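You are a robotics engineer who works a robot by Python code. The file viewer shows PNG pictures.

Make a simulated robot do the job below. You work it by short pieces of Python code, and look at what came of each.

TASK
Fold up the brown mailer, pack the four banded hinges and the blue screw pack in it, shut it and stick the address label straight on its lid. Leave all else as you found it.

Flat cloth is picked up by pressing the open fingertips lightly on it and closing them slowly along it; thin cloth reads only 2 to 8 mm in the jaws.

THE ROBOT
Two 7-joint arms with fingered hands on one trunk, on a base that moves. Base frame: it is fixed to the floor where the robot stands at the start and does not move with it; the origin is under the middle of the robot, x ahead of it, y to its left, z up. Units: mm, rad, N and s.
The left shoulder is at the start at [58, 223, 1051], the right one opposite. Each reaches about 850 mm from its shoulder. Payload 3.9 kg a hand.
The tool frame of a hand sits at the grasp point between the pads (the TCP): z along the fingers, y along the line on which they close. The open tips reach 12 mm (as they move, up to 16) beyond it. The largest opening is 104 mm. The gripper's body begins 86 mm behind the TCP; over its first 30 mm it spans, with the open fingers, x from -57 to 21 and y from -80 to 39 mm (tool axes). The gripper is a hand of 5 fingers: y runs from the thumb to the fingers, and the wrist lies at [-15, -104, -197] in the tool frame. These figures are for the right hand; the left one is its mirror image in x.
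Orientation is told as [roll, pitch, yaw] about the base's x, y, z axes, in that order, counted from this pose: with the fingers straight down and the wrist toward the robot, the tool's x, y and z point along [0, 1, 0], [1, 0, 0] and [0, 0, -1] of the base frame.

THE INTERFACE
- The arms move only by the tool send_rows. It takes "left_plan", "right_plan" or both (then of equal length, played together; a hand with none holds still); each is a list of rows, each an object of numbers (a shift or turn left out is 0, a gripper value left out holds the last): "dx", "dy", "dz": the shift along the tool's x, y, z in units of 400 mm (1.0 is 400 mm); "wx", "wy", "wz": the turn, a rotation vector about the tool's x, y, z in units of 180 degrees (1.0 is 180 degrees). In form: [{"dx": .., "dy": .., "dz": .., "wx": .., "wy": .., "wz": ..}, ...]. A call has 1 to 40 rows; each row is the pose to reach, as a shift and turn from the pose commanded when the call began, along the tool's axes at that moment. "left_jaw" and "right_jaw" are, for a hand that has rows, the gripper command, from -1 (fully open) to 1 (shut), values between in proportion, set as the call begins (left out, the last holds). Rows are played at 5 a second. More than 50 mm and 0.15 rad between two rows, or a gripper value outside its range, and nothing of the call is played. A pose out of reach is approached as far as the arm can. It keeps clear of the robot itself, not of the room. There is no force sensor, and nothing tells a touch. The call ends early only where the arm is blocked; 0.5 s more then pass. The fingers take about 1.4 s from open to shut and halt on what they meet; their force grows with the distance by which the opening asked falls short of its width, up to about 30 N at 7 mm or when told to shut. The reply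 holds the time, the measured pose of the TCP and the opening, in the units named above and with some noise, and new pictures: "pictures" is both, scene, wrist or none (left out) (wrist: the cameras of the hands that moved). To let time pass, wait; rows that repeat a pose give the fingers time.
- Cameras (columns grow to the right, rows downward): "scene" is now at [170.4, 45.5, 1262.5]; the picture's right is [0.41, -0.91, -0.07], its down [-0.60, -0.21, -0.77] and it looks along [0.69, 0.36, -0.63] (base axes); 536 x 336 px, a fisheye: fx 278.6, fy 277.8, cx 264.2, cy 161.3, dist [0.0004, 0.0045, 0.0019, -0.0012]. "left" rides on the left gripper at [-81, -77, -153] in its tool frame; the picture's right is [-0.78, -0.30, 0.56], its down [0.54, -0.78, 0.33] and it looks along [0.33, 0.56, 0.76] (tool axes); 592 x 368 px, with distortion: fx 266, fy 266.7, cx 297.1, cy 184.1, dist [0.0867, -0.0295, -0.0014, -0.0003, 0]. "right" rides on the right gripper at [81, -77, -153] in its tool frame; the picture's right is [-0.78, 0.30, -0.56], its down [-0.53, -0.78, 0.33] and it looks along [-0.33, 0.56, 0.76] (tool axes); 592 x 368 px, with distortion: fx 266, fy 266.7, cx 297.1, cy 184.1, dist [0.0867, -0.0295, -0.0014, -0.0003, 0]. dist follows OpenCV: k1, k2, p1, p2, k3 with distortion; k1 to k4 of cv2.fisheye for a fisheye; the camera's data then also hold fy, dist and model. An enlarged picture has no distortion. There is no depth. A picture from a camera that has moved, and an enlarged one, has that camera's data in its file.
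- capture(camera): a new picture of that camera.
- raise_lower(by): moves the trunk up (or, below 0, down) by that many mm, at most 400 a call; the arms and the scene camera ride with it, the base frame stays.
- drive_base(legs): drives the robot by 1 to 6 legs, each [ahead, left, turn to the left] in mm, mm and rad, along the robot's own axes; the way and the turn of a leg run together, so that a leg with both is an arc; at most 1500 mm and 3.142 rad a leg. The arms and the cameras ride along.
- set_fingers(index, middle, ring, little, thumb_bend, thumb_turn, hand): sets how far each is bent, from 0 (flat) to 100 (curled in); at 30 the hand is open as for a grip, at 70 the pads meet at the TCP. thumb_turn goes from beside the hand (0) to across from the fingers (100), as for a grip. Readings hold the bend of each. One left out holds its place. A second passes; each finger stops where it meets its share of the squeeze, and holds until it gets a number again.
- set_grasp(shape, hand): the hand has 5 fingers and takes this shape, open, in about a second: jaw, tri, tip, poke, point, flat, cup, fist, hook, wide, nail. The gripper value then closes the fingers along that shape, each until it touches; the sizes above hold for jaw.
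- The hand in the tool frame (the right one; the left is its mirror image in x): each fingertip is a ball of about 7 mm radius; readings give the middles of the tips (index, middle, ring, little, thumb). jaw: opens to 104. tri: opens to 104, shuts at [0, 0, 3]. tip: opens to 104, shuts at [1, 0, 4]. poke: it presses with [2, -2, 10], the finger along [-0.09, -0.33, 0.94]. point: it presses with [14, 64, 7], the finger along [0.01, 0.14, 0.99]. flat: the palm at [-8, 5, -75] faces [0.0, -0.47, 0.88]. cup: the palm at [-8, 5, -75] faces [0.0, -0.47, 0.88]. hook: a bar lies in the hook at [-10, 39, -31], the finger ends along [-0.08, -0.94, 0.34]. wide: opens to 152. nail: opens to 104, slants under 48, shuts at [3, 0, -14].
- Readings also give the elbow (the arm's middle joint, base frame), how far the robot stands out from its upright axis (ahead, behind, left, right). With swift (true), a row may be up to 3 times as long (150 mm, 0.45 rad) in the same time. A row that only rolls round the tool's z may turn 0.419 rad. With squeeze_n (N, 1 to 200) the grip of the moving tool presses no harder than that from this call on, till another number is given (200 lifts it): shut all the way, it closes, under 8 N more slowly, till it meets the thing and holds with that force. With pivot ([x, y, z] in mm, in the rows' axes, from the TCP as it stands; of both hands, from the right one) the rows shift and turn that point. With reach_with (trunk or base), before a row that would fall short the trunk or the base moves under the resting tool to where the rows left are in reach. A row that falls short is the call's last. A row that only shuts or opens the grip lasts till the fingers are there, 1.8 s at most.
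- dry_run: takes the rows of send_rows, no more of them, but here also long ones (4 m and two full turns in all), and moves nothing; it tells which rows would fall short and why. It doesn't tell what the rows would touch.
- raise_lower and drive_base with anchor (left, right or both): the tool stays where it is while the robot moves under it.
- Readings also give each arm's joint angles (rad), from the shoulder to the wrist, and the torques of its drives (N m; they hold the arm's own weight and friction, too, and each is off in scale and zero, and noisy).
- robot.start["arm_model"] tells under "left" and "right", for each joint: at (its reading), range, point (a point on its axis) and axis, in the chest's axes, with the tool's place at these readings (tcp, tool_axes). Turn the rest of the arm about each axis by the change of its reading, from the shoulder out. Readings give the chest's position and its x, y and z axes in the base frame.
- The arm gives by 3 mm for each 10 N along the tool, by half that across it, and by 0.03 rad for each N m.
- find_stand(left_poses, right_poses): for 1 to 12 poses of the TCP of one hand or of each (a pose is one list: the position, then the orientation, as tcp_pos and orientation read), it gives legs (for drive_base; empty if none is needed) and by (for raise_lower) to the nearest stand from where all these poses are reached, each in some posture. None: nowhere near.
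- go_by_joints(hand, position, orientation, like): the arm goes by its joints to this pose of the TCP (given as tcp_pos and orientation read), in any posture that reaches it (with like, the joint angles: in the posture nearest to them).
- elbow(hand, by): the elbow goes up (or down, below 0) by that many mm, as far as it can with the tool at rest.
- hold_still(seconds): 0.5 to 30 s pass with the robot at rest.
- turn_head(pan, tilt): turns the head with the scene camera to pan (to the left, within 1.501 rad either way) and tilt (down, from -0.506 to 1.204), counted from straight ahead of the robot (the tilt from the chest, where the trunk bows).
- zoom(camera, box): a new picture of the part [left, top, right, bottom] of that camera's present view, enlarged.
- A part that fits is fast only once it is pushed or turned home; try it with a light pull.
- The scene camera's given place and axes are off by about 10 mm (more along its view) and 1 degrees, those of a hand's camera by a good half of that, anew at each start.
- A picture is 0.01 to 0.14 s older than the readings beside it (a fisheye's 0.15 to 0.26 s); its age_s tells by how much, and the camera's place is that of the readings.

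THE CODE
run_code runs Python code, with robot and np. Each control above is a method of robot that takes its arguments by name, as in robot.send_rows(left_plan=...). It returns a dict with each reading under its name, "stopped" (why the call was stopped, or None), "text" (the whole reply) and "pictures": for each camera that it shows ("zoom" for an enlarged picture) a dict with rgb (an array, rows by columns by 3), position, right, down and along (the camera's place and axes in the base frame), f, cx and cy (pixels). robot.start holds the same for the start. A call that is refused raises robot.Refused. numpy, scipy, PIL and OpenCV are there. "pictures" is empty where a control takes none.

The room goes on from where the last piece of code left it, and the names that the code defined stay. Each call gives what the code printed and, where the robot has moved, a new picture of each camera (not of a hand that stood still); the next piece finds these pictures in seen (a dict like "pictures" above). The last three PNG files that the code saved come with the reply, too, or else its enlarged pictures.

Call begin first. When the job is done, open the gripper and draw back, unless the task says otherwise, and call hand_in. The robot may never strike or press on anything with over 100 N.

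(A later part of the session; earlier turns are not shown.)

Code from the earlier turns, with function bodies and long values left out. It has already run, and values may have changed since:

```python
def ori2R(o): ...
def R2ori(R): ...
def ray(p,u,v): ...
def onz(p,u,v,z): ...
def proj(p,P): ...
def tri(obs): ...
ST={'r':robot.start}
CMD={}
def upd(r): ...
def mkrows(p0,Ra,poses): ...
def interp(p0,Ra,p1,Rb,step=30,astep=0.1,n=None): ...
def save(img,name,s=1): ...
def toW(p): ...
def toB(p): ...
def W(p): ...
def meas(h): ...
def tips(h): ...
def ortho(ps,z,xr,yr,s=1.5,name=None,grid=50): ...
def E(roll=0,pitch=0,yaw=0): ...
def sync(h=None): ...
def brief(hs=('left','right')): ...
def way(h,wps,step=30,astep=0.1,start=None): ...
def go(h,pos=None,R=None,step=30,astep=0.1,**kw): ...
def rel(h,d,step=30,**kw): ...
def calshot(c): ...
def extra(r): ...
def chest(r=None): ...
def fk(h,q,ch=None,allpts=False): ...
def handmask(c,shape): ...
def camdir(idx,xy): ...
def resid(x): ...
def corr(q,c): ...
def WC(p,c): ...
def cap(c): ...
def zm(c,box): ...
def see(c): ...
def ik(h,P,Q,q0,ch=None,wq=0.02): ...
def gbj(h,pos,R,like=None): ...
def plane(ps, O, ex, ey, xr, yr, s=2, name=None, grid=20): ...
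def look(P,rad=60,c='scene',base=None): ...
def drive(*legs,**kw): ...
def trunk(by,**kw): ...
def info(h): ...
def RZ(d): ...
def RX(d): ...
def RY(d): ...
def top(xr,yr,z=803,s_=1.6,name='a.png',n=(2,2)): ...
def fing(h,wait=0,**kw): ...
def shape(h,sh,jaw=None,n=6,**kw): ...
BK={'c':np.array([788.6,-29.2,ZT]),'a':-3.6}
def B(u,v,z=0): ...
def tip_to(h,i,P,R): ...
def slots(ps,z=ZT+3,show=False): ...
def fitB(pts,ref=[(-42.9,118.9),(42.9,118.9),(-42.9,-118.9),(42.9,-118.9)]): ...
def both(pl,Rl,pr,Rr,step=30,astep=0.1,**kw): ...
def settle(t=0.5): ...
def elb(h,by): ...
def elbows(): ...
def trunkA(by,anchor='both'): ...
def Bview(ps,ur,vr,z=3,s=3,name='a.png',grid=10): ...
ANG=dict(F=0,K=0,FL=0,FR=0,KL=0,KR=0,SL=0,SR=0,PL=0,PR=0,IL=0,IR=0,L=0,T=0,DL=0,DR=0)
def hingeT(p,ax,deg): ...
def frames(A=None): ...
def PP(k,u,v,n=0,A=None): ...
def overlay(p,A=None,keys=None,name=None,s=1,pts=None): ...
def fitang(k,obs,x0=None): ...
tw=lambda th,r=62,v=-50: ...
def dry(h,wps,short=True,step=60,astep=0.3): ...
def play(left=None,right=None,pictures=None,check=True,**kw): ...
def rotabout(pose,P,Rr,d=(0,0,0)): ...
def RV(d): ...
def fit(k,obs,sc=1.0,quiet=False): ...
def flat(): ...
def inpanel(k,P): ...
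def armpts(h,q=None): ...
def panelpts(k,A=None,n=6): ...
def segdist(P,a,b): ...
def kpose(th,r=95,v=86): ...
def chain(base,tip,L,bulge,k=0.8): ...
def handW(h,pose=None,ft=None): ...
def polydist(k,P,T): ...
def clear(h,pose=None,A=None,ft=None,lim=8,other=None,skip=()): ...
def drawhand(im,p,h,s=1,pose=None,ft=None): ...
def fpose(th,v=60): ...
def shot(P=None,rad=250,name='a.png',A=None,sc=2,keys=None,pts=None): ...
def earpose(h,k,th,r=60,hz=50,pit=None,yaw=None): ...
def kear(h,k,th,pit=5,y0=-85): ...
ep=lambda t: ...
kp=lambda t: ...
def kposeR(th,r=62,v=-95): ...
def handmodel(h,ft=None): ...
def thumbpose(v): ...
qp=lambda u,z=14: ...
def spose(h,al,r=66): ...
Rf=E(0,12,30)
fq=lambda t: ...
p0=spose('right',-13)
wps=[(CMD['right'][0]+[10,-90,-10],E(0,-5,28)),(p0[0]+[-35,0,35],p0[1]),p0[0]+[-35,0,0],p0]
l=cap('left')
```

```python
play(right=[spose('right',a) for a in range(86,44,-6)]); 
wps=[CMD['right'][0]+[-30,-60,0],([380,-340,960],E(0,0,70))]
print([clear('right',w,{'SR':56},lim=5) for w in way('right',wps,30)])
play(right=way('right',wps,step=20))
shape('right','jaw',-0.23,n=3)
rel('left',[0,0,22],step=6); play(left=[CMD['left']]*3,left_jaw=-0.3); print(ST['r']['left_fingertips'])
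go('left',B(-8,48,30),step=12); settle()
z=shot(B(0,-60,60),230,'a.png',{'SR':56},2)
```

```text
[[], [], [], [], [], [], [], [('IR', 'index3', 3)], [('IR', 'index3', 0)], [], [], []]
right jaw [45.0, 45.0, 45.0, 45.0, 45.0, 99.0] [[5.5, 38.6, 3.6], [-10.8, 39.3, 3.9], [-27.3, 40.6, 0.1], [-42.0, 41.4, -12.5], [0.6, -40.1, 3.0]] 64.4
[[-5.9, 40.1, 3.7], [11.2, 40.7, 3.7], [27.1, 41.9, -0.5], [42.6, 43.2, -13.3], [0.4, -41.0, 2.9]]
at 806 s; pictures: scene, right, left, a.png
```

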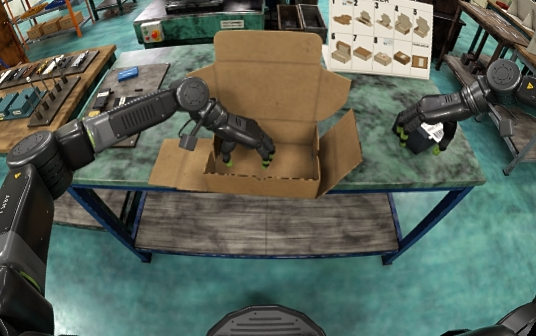

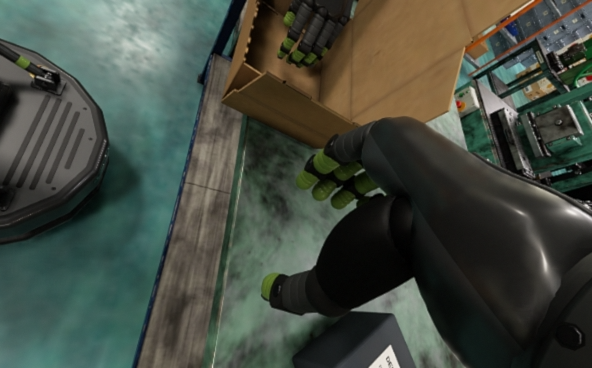

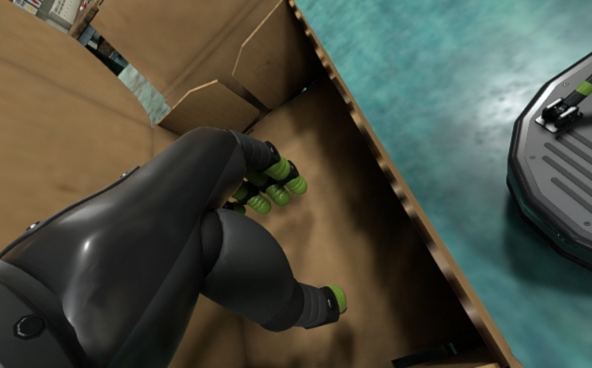

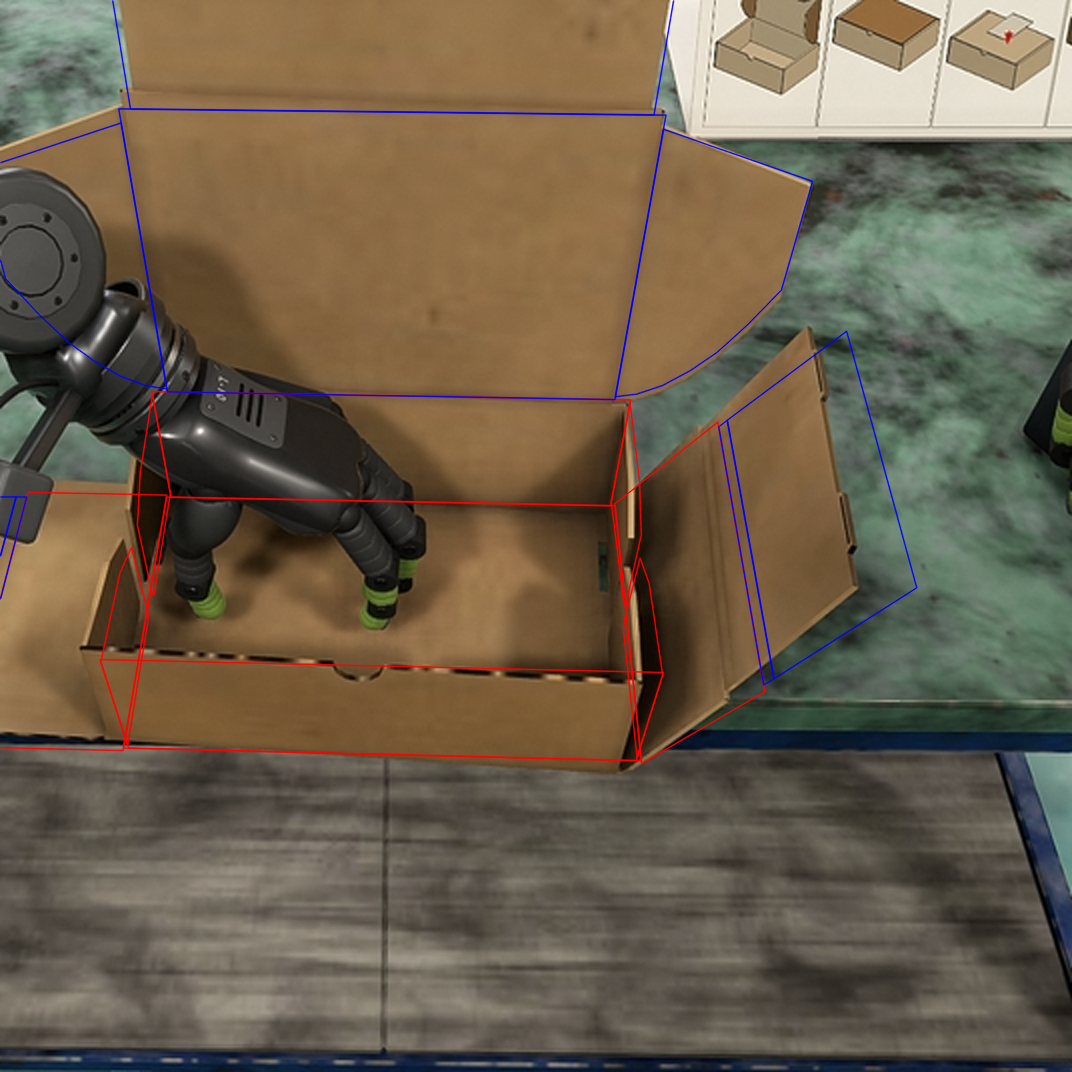

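```python
ANG['SR']=60
fit(['x','y','a','F','K','L','SR','IR'],[(z,603,566,'B',43,-119,1.5),(z,82,647,'F',-159,122.5),(z,640,681,'F',-159,-122.5),(z,626,401,'K',159,-122.5),(z,811,182,'DR',287,-182.5),(z,122,91,'L',317.5,114.5),(z,665,112,'L',317.5,-114.5),(z,808,328,'IR',76,-285.5),(z,857,587,'IR',-76,-285.5),(z,727,701,'SR',-82.5,-203.5),(z,619,772,'B',-82,-124,-1)])
Rlh=E(0,-1,-90+BK['a']); pl=B(-8,45,6.5)
go('left',B(-8,45,22),Rlh,step=8); go('left',pl,step=4); settle(); info('left')
def rollpose(h,al,ph,r=55,pit=0,du=-4,n=-9):
    s=1 if h=='left' else -1; c='L' if s>0 else 'R'; A={'S'+c:al,'P'+c:ph/2,'I'+c:ph/2}
    R=E(0,pit,-s*90+BK['a']); return (tip_to(h,1,PP('I'+c,du,s*(209.5+r),n,A),R),R),A
seq=[(a,0,np.interp(a,[50,90],[-25,-15])) for a in (45,60,75,90)]+[(90,p,np.interp(p,[0,60],[-15,0])) for p in (20,40,60,80,100)]
for al,ph,pit in seq:
    pose,A=rollpose('right',al,ph,pit=pit); A['SR']=max(A['SR'],ANG['SR']); print(al,ph,clear('right',pose,A,lim=5))
p0=rollpose('right',45,0,pit=-25)[0]
print([clear('right',w,lim=5) for w in way('right',[(p0[0]+[0,-30,30],p0[1]),p0],30)])
print(dry('right',[(p0[0]+[0,-30,30],p0[1])]+[rollpose('right',al,ph,pit=pit)[0] for al,ph,pit in seq]+[rollpose('right',90,180,42)[0]],step=20))
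```

```text
{'x': 446.3, 'y': -17.2, 'a': -5.4, 'F': 89.7, 'K': 83.2, 'L': 3.6, 'SR': 63.1, 'IR': 2.0} res [ 0.2 -0.2 -0.5 -0.5  0.8  0.3  0.8 -0.1 -0.6  0.6  0.1 -0.1 -1.2 -0.1  0.9 -1.  -0.5  0.5  0.3 -0.7  0.2  1. ]
left cmd [442.6  28.3 806. ] err [ 1.1 -0.4  8. ] tipz [11.2 10.7 15.4 28.3 11.5] tq [7.8, 0.63, 2.2, 0.05, -1.11, 0.06, -0.25]
45 0 []
60 0 [('IR', 'index2', -4), ('IR', 'index3', -2), ('IR', 'little2', 2), ('IR', 'little3', 0), ('IR', 'middle2', -9), ('IR', 'middle3', -6), ('IR', 'ring2', -7), ('IR', 'ring3', -7)]
75 0 [('IR', 'index2', -7), ('IR', 'index3', -7), ('IR', 'little2', 3), ('IR', 'little3', -3), ('IR', 'middle2', -7), ('IR', 'middle3', -8), ('IR', 'ring2', -7), ('IR', 'ring3', -8)]
90 0 [('IR', 'index2', -4), ('IR', 'index3', -4), ('IR', 'little3', 2), ('IR', 'middle2', -9), ('IR', 'middle3', -9), ('IR', 'ring2', -8), ('IR', 'ring3', -8)]
90 20 [('IR', 'index2', 0), ('IR', 'index3', 0), ('IR', 'middle2', -5), ('IR', 'middle3', -5), ('IR', 'ring2', -2), ('IR', 'ring3', -2)]
90 40 [('IR', 'index2', 4), ('IR', 'index3', 1), ('IR', 'middle2', 0), ('IR', 'middle3', 0), ('IR', 'ring2', 3), ('IR', 'ring3', 2)]
90 60 [('IR', 'index3', 1), ('IR', 'middle2', 5), ('IR', 'middle3', 0), ('IR', 'ring3', 3)]
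90 80 [('IR', 'index3', 1), ('IR', 'middle3', 0), ('IR', 'ring3', 4)]
90 100 [('IR', 'index3', 0), ('IR', 'middle3', 0), ('IR', 'ring3', 4)]
[[], [], [], [], [], [], [], []]
[25] right hand would fall short: row 25 (row 25: joint 1, 2 at its end (1 is at the shoulder); short by 8.0 mm and 0.0 rad; another posture of the arm reaches the last pose; with reach_with the robot looks for a place from which the rows are in reach)
at 809 s; pictures: scene, left
```

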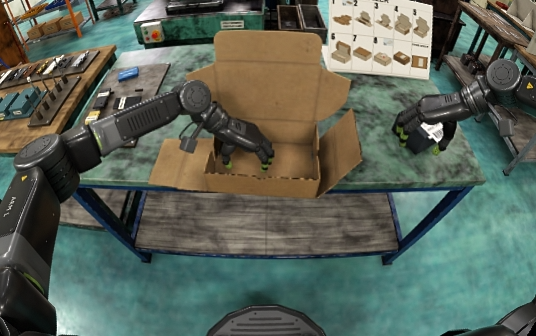

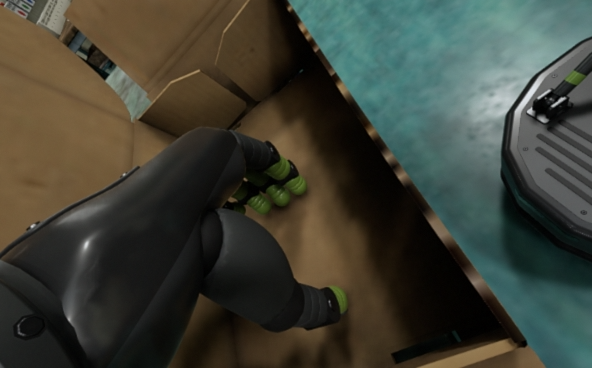

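```python
print(ST['r']['right_joint angles']); elbows()
play(right=way('right',[(p0[0]+[0,-30,30],p0[1]),p0],step=20)); print(ST['r']['right_joint angles']); elbows()
elb('right',-100)
print(dry('right',[rollpose('right',al,ph,pit=pit)[0] for al,ph,pit in seq]+[rollpose('right',90,ph,45)[0] for ph in (130,155,180)],step=15))
```

```text
[-0.674, 2.039, 0.44, 1.717, -0.611, 0.86, 1.93]
elbows [ 252.  344. 1065.] [  83. -522. 1265.]
[-1.182, 2.283, 0.415, 1.365, 0.328, 1.068, 0.913]
elbows [ 253.  339. 1067.] [ 180. -474. 1217.]
right elbow [ 178.692 -479.173 1215.6  ] [-1.18, 2.281, 0.415, 1.365, 0.326, 1.068, 0.913] ['right hand out of reach, approached as far as the arm can: row 1'] None
[26] right hand would fall short: row 21, 22, 23, 24, 25, 26 (row 21: joint 1, 2 at its end (1 is at the shoulder); short by 13.0 mm and 0.0 rad; another posture of the arm reaches the last pose; with reach_with the robot looks for a place from which the rows are in reach)
at 812 s; pictures: scene, right
```

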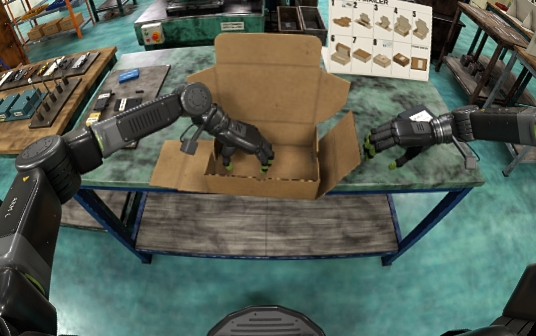

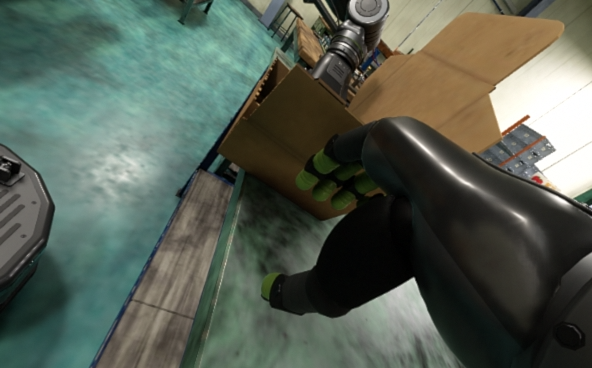

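```python
play(right=way('right',[CMD['right'][0]+[-20,-60,60],([300,-420,1000],E(0,-10,60))],step=25)); q=np.array(ST['r']['right_joint angles']); print(q); elbows()
for tgt,Rt in [([300,-420,1000],E(0,-10,60)),([330,-380,1000],E(0,0,50))]:
    q2,e1,e2=ik('right',np.array(tgt),Rt,[0.8,1.0,-0.9,1.9,1.2,-1.4,0.0]); print(q2,e1,e2)
    for t in np.linspace(0,1,7):
        qq=q+(q2-q)*t; P,Q=fk('right',qq); print(P.round(),armpts('right',qq)[1].round())
```

```text
[ 0.005  2.192 -0.531  1.829  0.068  0.862  1.316]
elbows [ 252.  342. 1065.] [  -6. -506. 1344.]
[ 1.114  1.718 -1.087  1.818  2.352 -1.094 -1.12 ] 0.00036602254089707114 0.0008807101438988159
[ 296. -422. 1000.] [ -11. -509. 1343.]
[ 379. -471. 1048.] [ -43. -523. 1321.]
[ 408. -548. 1071.] [ -65. -535. 1293.]
[ 395. -598. 1048.] [ -78. -545. 1263.]
[ 365. -585. 1003.] [ -80. -553. 1233.]
[ 335. -514.  978.] [ -73. -559. 1206.]
[ 300. -420. 1000.] [ -58. -563. 1184.]
[ 0.917  1.553 -0.746  1.935  1.921 -1.127 -0.544] 0.0002829757721254237 0.0005384953825072575
[ 296. -422. 1000.] [ -11. -509. 1343.]
[ 380. -447. 1040.] [ -36. -527. 1314.]
[ 422. -495. 1065.] [ -51. -541. 1281.]
[ 428. -528. 1054.] [ -56. -552. 1246.]
[ 412. -515. 1021.] [ -50. -560. 1213.]
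[ 380. -457.  995.] [ -35. -563. 1183.]
[ 330. -380. 1000.] [ -11. -563. 1160.]
at 814 s; pictures: scene, right
```

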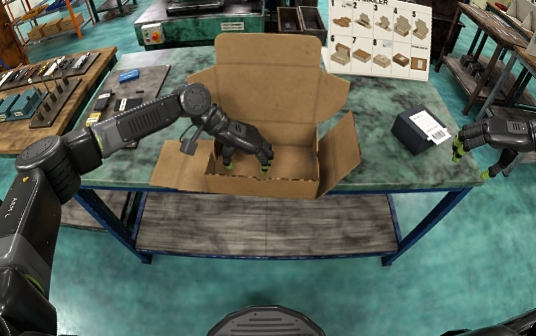

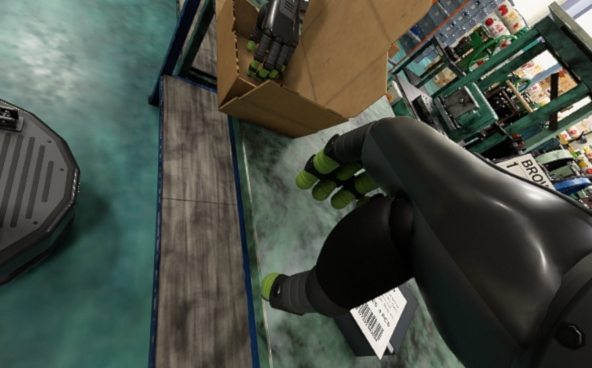

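```python
q2,e1,e2=ik('right',np.array([360,-330,1020]),E(0,0,55),[0.8,0.9,-0.7,1.8,1.8,-1.5,-0.5],wq=0.2); print(q2,e1,e2,armpts('right',q2)[1])
r=gbj('right',[360,-330,1020],E(0,0,55),like=q2); elbows(); info('left')
if ST['r']['right_joint angles'][1]>1.2: elb('right',-80)
print(dry('right',[(p0[0]+[0,-30,30],p0[1])]+[rollpose('right',al,ph,pit=pit)[0] for al,ph,pit in seq]+[rollpose('right',90,ph,45)[0] for ph in (130,155,180)],step=15))
```

```text
[ 0.876  1.242 -0.489  1.895  1.734 -1.397 -0.415] 0.007478555554608905 0.012505128413495228 [  60.826 -542.302 1096.782]
right: p=[ 358.3 -330.4 1021. ] ori=[-0.1 -0.1 55.2] err=[-1.7 -0.4  1. ] aerr=[ 0.  -0.1  0.2] w=64.7 bend=[45.0, 45.0, 45.0, 45.0, 45.0, 99.0]
[0.86, 1.248, -0.461, 1.904, 1.742, -1.405, -0.419]
elbows [ 253.  341. 1070.] [  60. -544. 1096.]
left cmd [442.6  28.3 806. ] err [ 0.7 -0.5  8.8] tipz [11.9 11.5 16.3 29.2 12. ] tq [7.05, 0.51, 2.04, 0.43, -0.77, 0.05, -0.17]
right elbow [ 101.043 -492.325 1011.8  ] [0.688, 0.93, -0.038, 1.904, 1.517, -1.758, -0.394] [] None
[37] every row is in reach
at 819 s; pictures: scene, right
```

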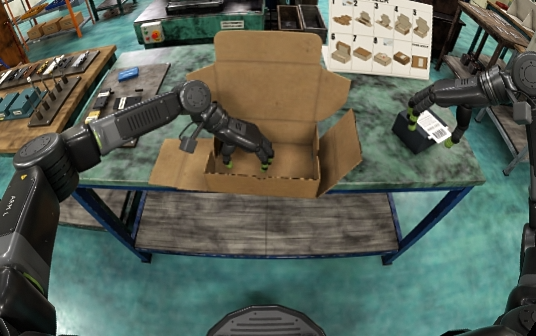

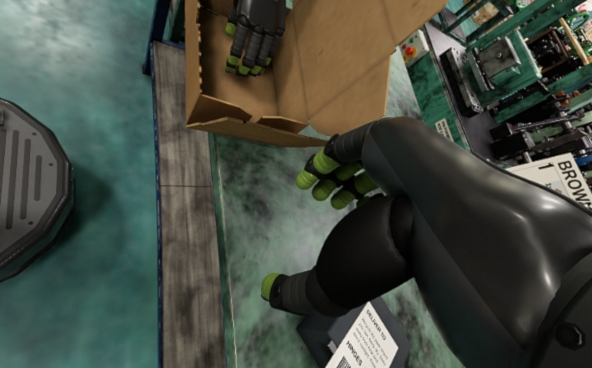

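```python
play(right=way('right',[(p0[0]+[0,-30,30],p0[1]),p0],step=20)); elbows(); print(ST['r']['right_joint angles'])
path=[rollpose('right',a,0,pit=np.interp(a,[50,90],[-25,-15]))[0] for a in range(48,91,3)]+[rollpose('right',90,p,pit=np.interp(p,[0,60],[-15,0]))[0] for p in range(5,71,5)]
play(right=path); settle(); info('left'); info('right'); print(ST['r']['right_joint angles'])
A=rollpose('right',90,70)[1]
z=shot(B(0,-80,70),150,'a.png',A,1.8,pts=tips('right'))
l=cap('left'); overlay(l,A,['SR','PR','IR','B','F'],'b.png',1.5)
```

```text
elbows [ 256.  340. 1067.] [ 110. -434.  944.]
[0.56, 0.663, -0.091, 1.377, 1.74, -1.669, -1.283]
left cmd [442.6  28.3 806. ] err [ 1.1 -0.4  8.7] tipz [12.  11.6 16.4 29.4 11.7] tq [6.53, 1.5, 2.15, 0.21, -0.75, 0.0, -0.22]
right cmd [ 421.  -127.6  915.6] err [ 1.2 -0.6  0.2] tipz [112.9 112.8 116.3 128.9 113.1] tq [14.42, 1.38, 4.45, 3.51, 0.29, 0.82, -0.13]
[0.871, 0.459, -0.522, 1.63, 1.314, -1.658, -0.728]
at 828 s; pictures: scene, right, a.png, b.png
```

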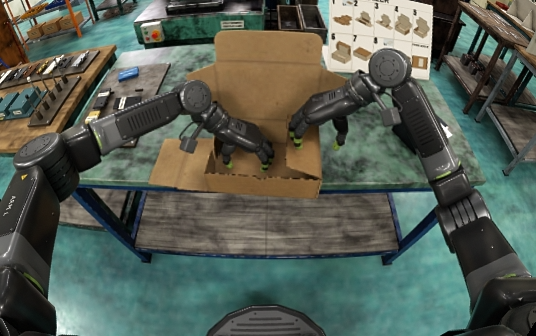

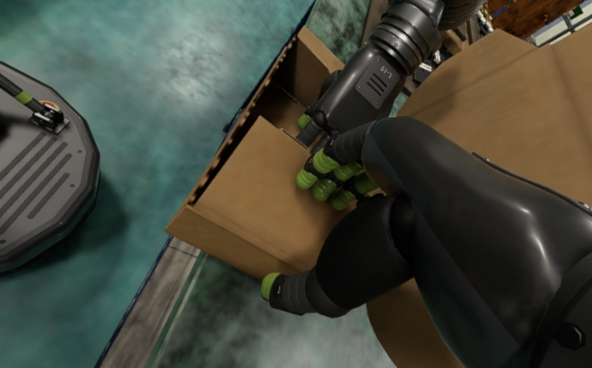

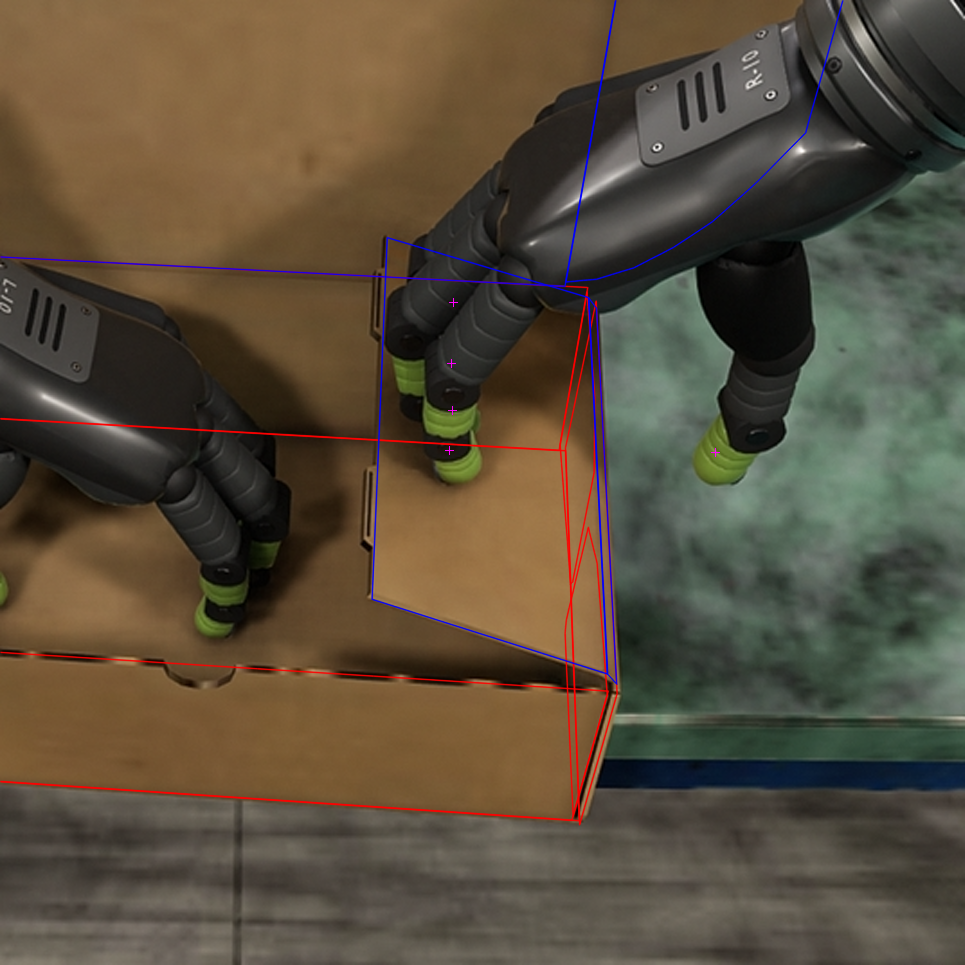

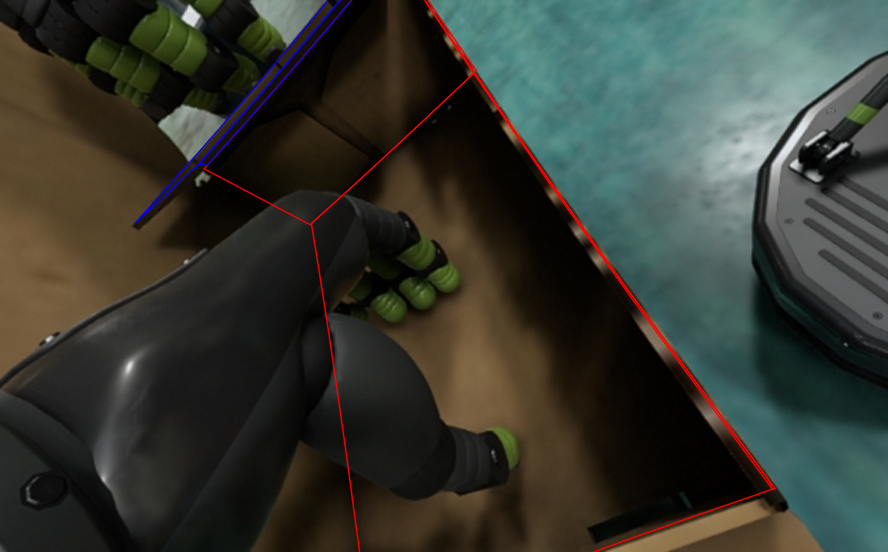

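```python
play(right=[rollpose('right',90,p)[0] for p in range(73,113,3)]); settle(); info('left'); info('right')
print([inpanel('B',t).round(1) for t in tips('right')])
A=rollpose('right',90,112)[1]
z=shot(B(0,-80,60),130,'a.png',A,1.8,pts=tips('right'))
l=cap('left'); overlay(l,A,['SR','PR','IR','B','F'],'b.png',1.5)
r_=cap('right'); overlay(r_,A,['SR','PR','IR','B','F'],'c.png',1.5)
```

```text
left cmd [442.6  28.3 806. ] err [ 1.  -0.3  8.5] tipz [11.7 11.3 16.2 29.1 11.6] tq [6.71, 1.95, 2.17, 0.15, -0.93, 0.04, -0.27]
right cmd [ 421.4 -121.   874.2] err [ 0.3  1.8 -1.7] tipz [70.  69.6 73.1 85.7 69.8] tq [14.93, 1.08, 4.74, 3.96, 0.2, 0.64, -0.13]
[array([-20.6, -64.8,  68.5]), array([ -3.9, -63.9,  68.1]), array([ 12.4, -63.3,  71.6]), array([ 27.1, -62.5,  84.2]), array([ -15.5, -144. ,   68.3])]
at 832 s; pictures: scene, right, a.png, b.png, c.png
```

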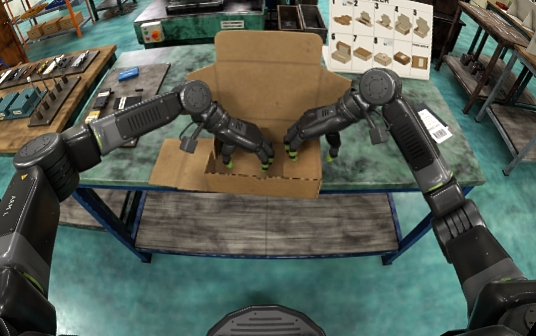

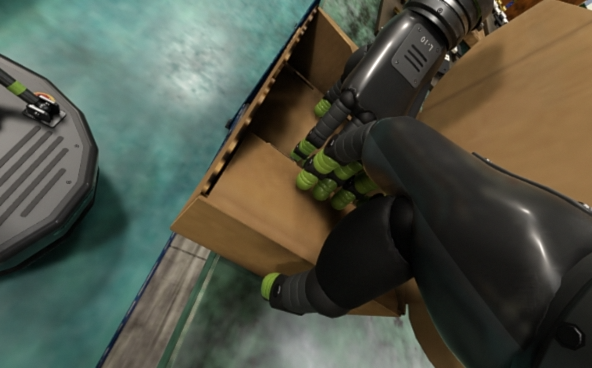

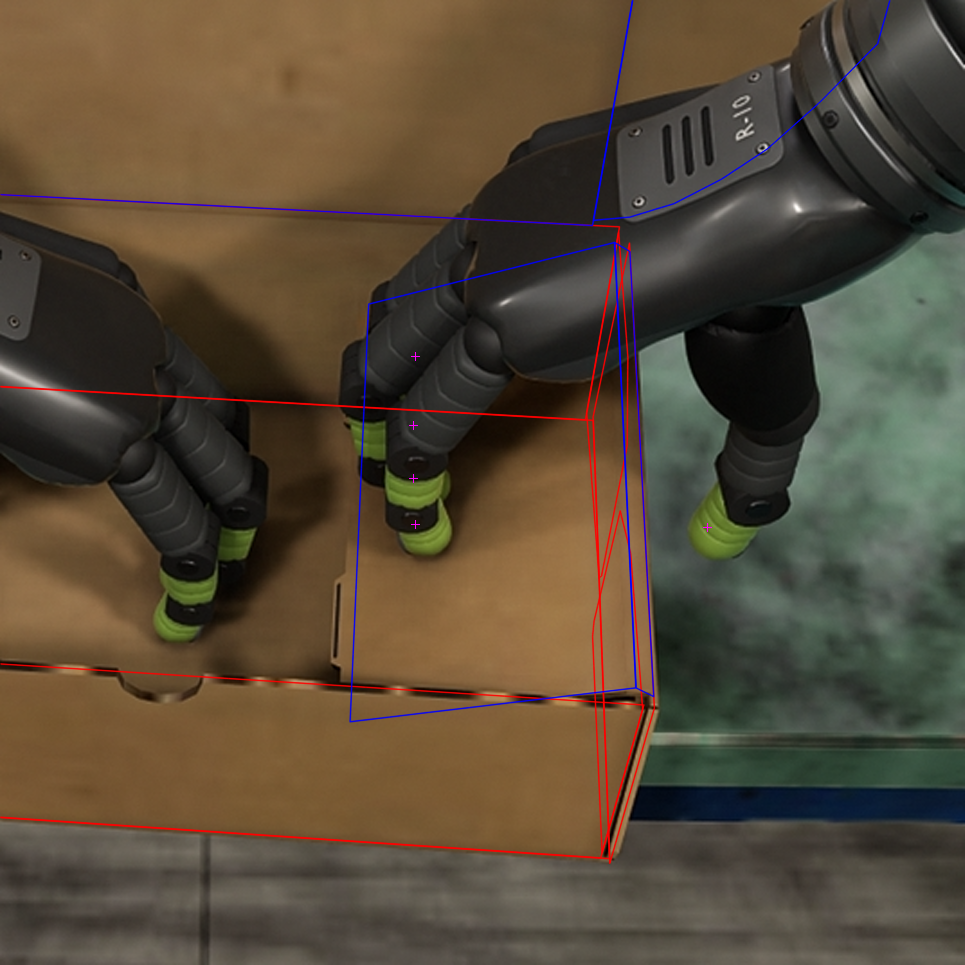

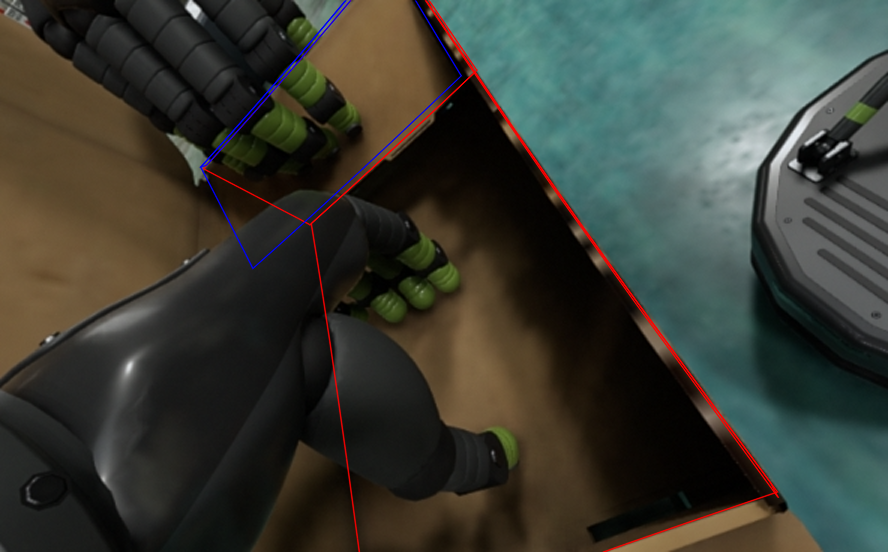

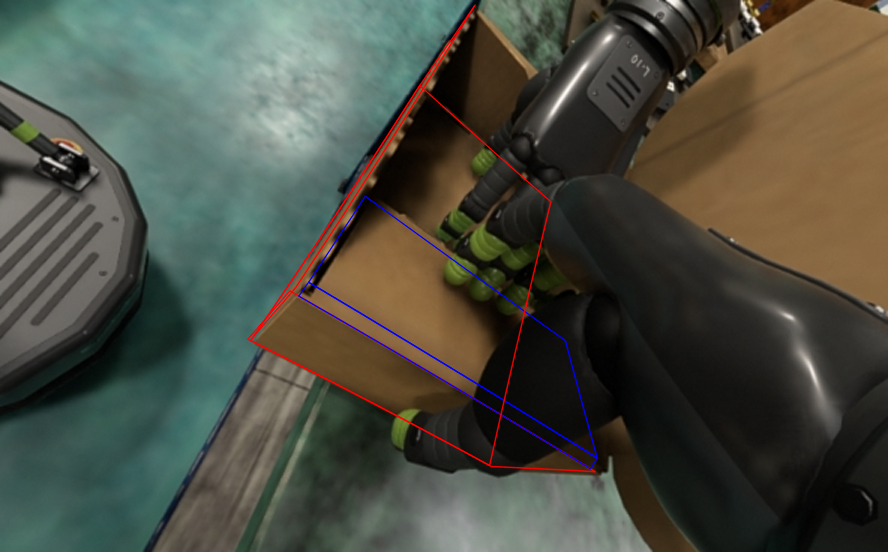

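```python
def pinchstep(h,ph,r,vth=134.0,du=-4,n=4,**kw):
    s=1 if h=='left' else -1; c='L' if s>0 else 'R'; A={'S'+c:90,'P'+c:ph/2,'I'+c:ph/2}
    q=inpanel('B',PP('I'+c,du,s*(209.5+r),-9,A))+[0,0,1.5]; d=vth-abs(q[1]); op=max(d-15.3,0); R=E(0,0,-s*90+BK['a'])
    p=B(du-10.8,s*(vth+abs(q[1]))/2,q[2]+3.8)
    play(**{h:interp(*CMD[h],p,R,n=n),h+'_jaw':float(1-2*op/104)},**kw)
    print(ph,'op',round(op,1),'w',ST['r'][h+'_width'],[inpanel('B',t).round(1)[1:].tolist() for t in tips(h)[[0,1,2,4]]],'err',(meas(h)[0]-CMD[h][0]).round(1))
    return A
for ph,r in [(118,55),(128,54),(138,52),(147,50),(155,48),(161,47)]: A=pinchstep('right',ph,r,squeeze_n=30)
settle(); info('left'); info('right')
z=shot(B(0,-90,45),115,'a.png',A,1.8,pts=tips('right'))
l=cap('left'); overlay(l,A,['SR','PR','IR','B','F'],'b.png',1.5)
```

```text
118 op 51.6 w 52.9 [[-67.1, 64.6], [-67.3, 63.6], [-66.4, 68.7], [-134.4, 64.5]] err [0.  0.5 0.3]
128 op 47.2 w 48.2 [[-72.9, 55.3], [-71.0, 55.7], [-71.8, 59.8], [-135.1, 55.4]] err [-1.6 -0.3  0.3]
138 op 40.8 w 38.1 [[-80.8, 47.4], [-79.8, 48.5], [-83.8, 51.7], [-130.0, 48.8]] err [-0.1 -0.8 -0.5]
147 op 34.2 w 30.4 [[-85.1, 44.5], [-84.4, 44.3], [-86.3, 48.1], [-130.9, 45.3]] err [0.7 0.3 1.1]
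155 op 28.0 w 24.8 [[-93.9, 41.5], [-92.8, 40.3], [-91.8, 45.0], [-129.8, 43.7]] err [-1.1 -0.3  1.1]
161 op 23.4 w 22.8 [[-94.1, 39.7], [-93.5, 39.3], [-93.4, 43.3], [-129.9, 41.9]] err [-1.6  1.9  1.4]
left cmd [442.6  28.3 806. ] err [ 0.3 -0.3  8.7] tipz [11.5 12.6 16.1 29.  11.5] tq [6.88, 1.81, 2.05, 0.01, -0.79, -0.03, -0.2]
right cmd [ 420.7 -129.9  842.8] err [-1.8  1.8  1.1] tipz [40.9 40.4 44.4 56.5 41.8] tq [12.64, 3.54, 4.41, 3.56, -0.12, 0.06, -0.18]
at 842 s; pictures: scene, right, a.png, b.png
```

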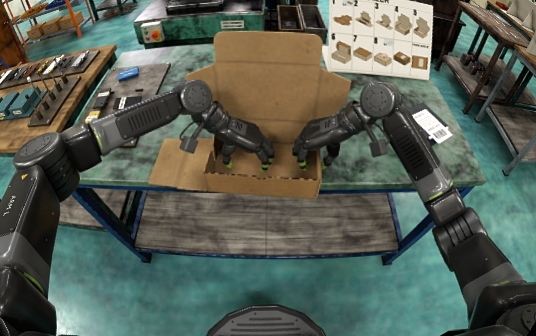

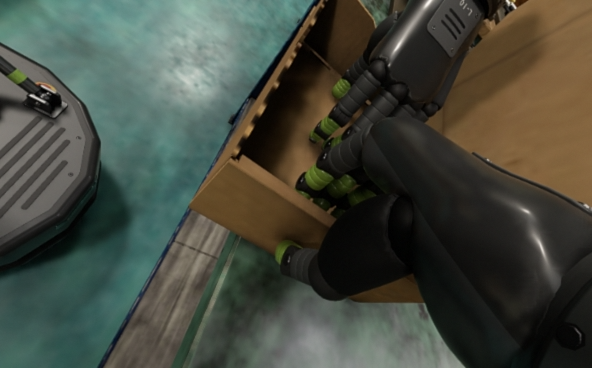

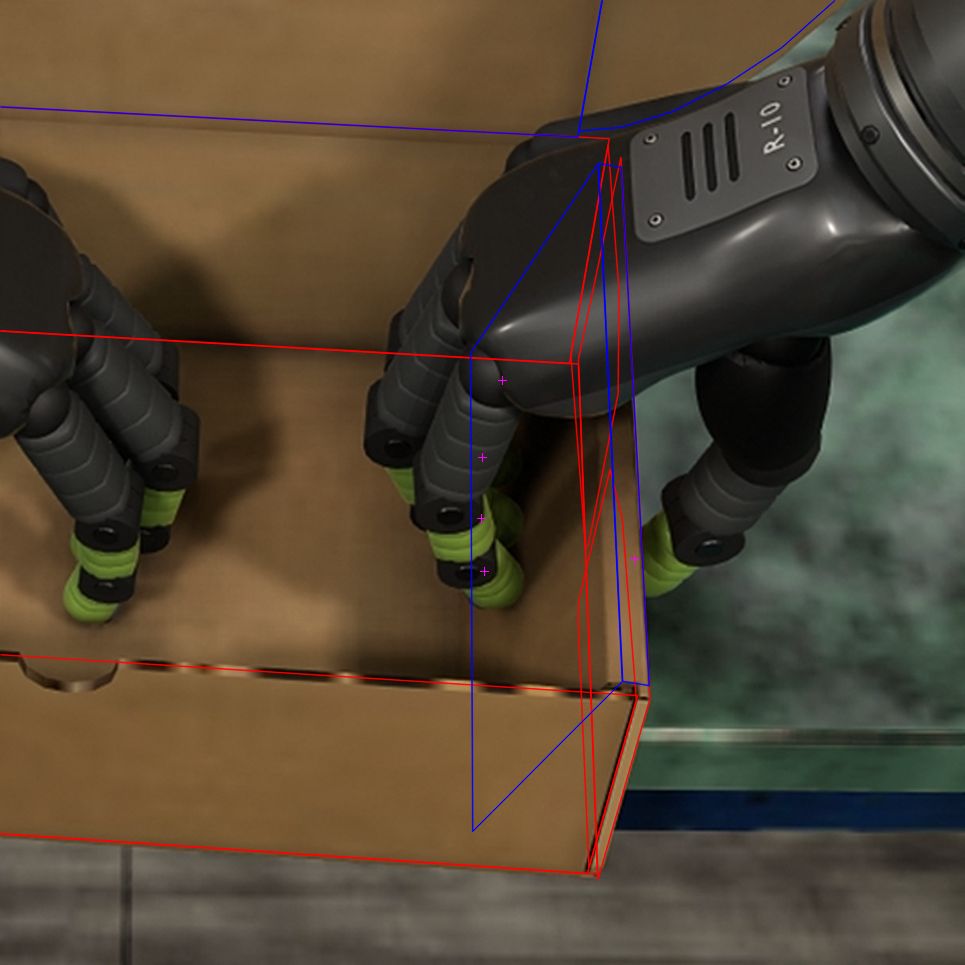

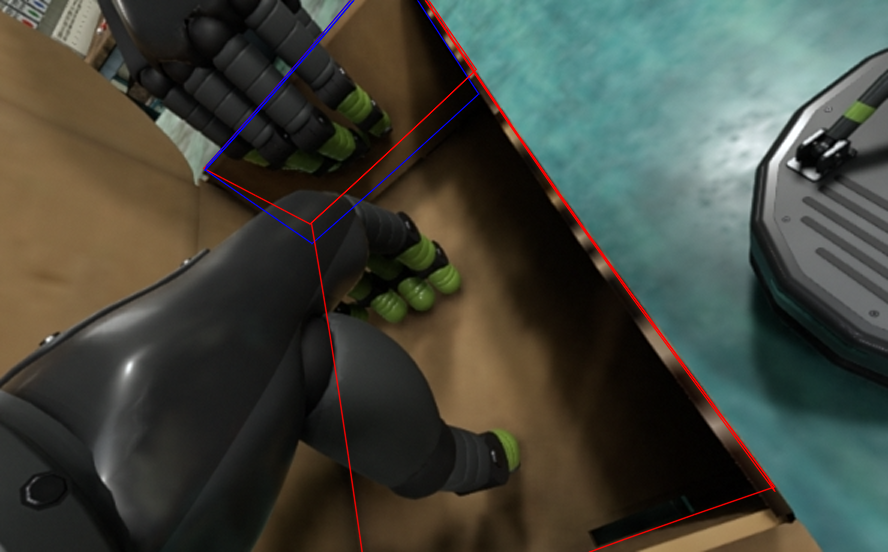

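```python
for ph,r in [(168,47),(175,47)]: A=pinchstep('right',ph,r,vth=133.5)
play(right=interp(*CMD['right'],B(-14.8,-122,38),CMD['right'][1],n=3),right_jaw=1); settle(1)
print(ST['r']['right_width'],[inpanel('B',t).round(1)[1:].tolist() for t in tips('right')]); info('left'); info('right')
A={'SR':90,'PR':90,'IR':90}
z=shot(B(0,-90,45),115,'a.png',A,1.8,pts=tips('right'))
l=look(B(-10,-110,20),90,'left'); overlay(l,A,['SR','PR','IR','B','F'],'b.png',1.5)
```

```text
168 op 17.7 w 20.4 [[-97.7, 38.2], [-96.8, 38.4], [-97.3, 42.5], [-129.6, 40.2]] err [-1.5  2.3  3.3]
175 op 12.3 w 18.4 [[-97.6, 38.1], [-97.8, 39.7], [-98.1, 42.5], [-128.5, 39.4]] err [0.8 3.9 5.5]
18.2 [[-98.0, 38.1], [-98.3, 39.2], [-99.6, 43.0], [-100.5, 54.4], [-129.3, 40.2]]
left cmd [442.6  28.3 806. ] err [-0.1  0.3  8.8] tipz [11.5 11.4 16.3 29.2 12.6] tq [7.02, 2.11, 1.94, -0.14, -0.87, -0.15, -0.2]
right cmd [ 420.  -137.3  837.5] err [1.3 5.9 5.4] tipz [39.6 40.7 44.5 55.9 41.7] tq [9.19, 7.63, 3.12, 0.92, -1.68, -1.54, -0.19]
at 846 s; pictures: scene, right, a.png, b.png
```

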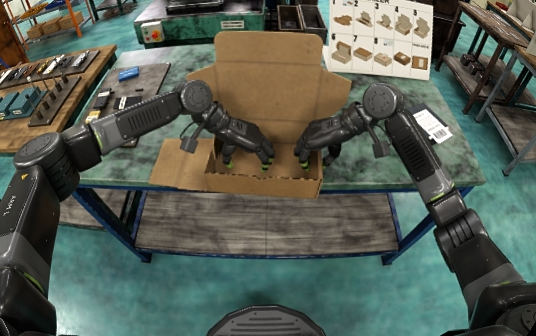

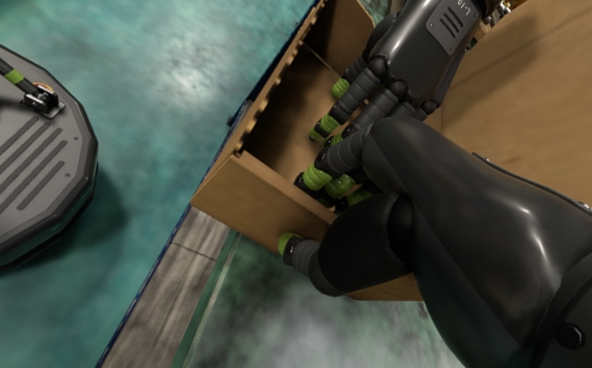

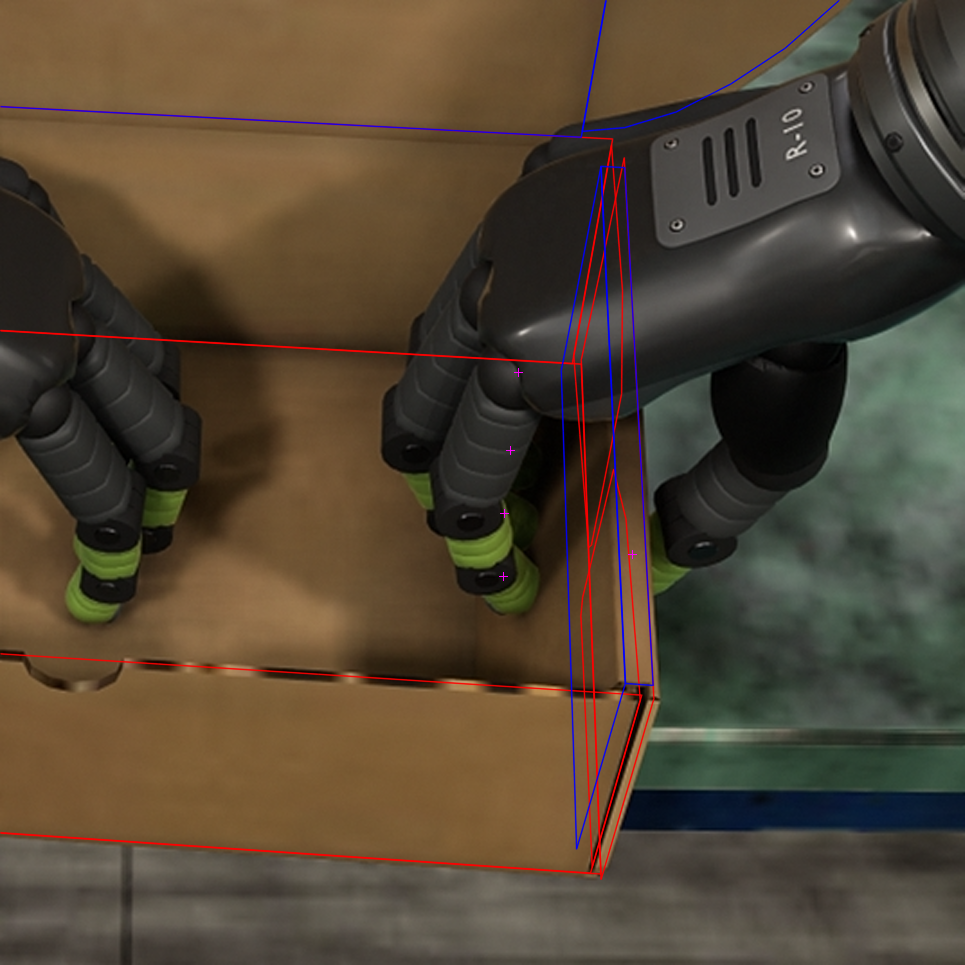

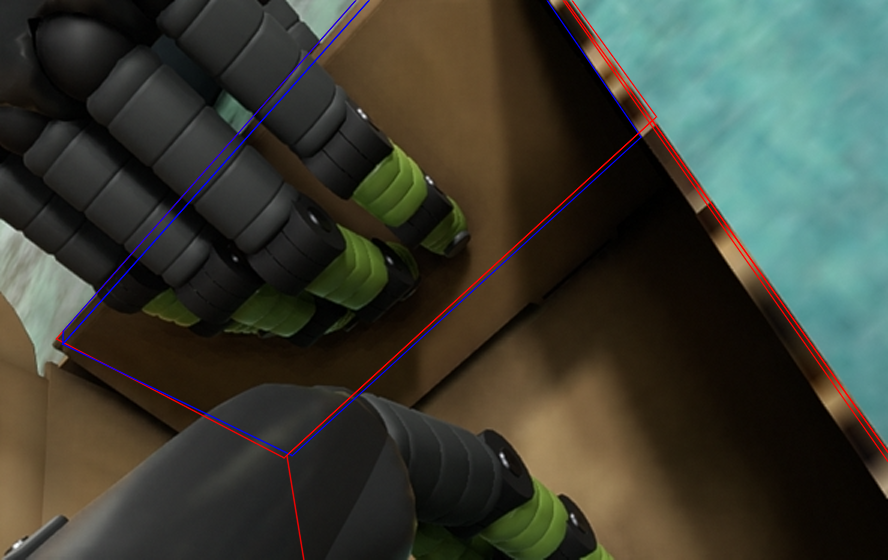

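```python
def st(h): print(ST['r'][h+'_width'],[inpanel('B',t).round(1)[1:].tolist() for t in tips(h)[[0,1,2,4]]],'err',(meas(h)[0]-CMD[h][0]).round(1),'other',(meas('left' if h=='right' else 'right')[0]-CMD['left' if h=='right' else 'right'][0]).round(1))
for zz_ in (43,46,49,52):
    go('right',B(-14.8,-117,zz_),step=3); settle(); st('right')
l=look(B(-10,-110,20),90,'left'); overlay(l,A,['SR','PR','IR','B','F'],'b.png',1.5)
```

```text
18.2 [[-100.7, 38.9], [-100.5, 39.2], [-101.0, 42.9], [-127.9, 39.9]] err [-0.5  0.6  0.7] other [ 0.2 -0.3  8.8]
13.7 [[-104.9, 40.5], [-104.7, 40.6], [-103.8, 44.5], [-129.5, 41.2]] err [-0.8 -1.  -1. ] other [ 0.5 -0.5  9. ]
8.5 [[-110.2, 42.9], [-108.1, 43.5], [-107.3, 47.7], [-127.6, 46.2]] err [ 0.1 -1.8 -0.9] other [ 1.7 -0.8  8.6]
7.7 [[-108.8, 45.0], [-106.6, 45.6], [-105.7, 49.7], [-126.2, 48.3]] err [ 0.  -0.3 -1.8] other [ 1.6 -0.7  9.2]
at 852 s; pictures: scene, right, b.png
```

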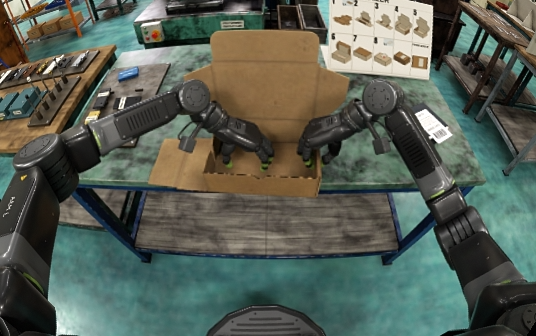

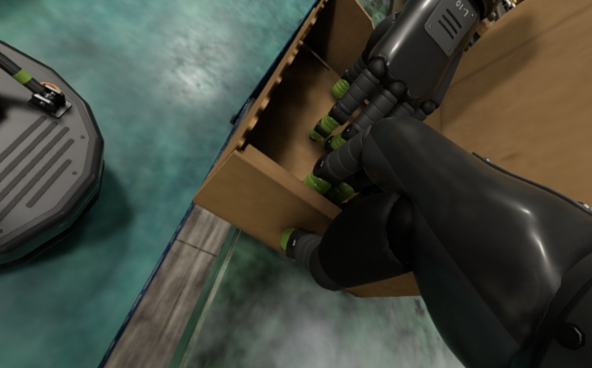

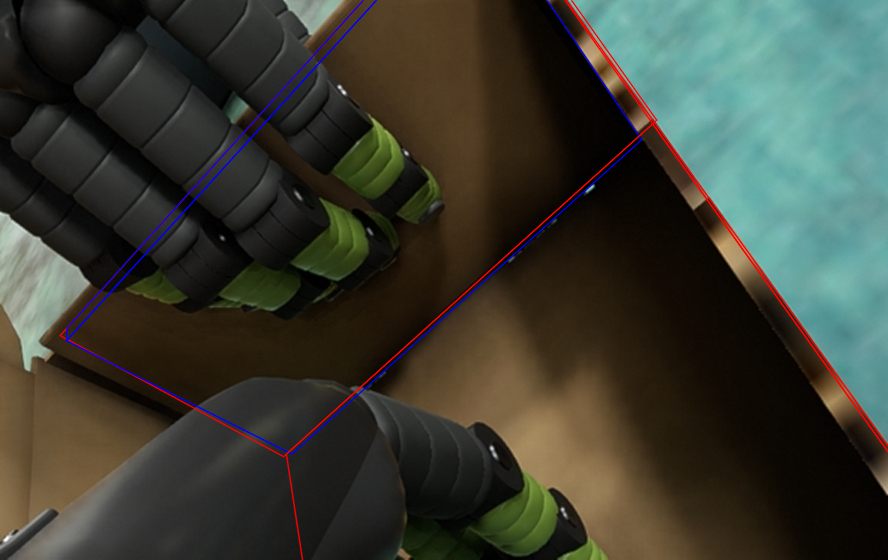

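```python
go('right',B(-14.8,-119,44),step=3); settle(); st('right')
go('right',B(-14.8,-119,41),step=3); settle(); st('right')
go('right',B(-14.8,-119,45),step=3)
play(right=[CMD['right']]*3,right_jaw=0.5); settle(); st('right')
play(right=[CMD['right']]*3,right_jaw=-0.1); settle()
rel('right',[0,0,70],step=12); settle()
z=shot(B(0,-90,45),125,'a.png',A,1.8)
l=look(B(-10,-110,20),90,'left'); save(l['rgb'],'b.png',1.5)
```

```text
8.2 [[-109.2, 40.0], [-107.7, 39.4], [-108.9, 43.3], [-127.3, 42.1]] err [-0.9  0.7  0. ] other [ 0.7 -0.1  8.7]
8.2 [[-109.1, 39.7], [-108.1, 40.1], [-107.7, 43.8], [-127.6, 40.0]] err [-0.9  0.8  2.6] other [0.6 0.1 8.7]
25.4 [[-98.6, 39.4], [-98.8, 40.0], [-99.3, 43.8], [-140.3, 40.4]] err [ 1.4 -0.  -0.1] other [ 0.8 -0.1  8.7]
at 862 s; pictures: scene, right, a.png, b.png
```

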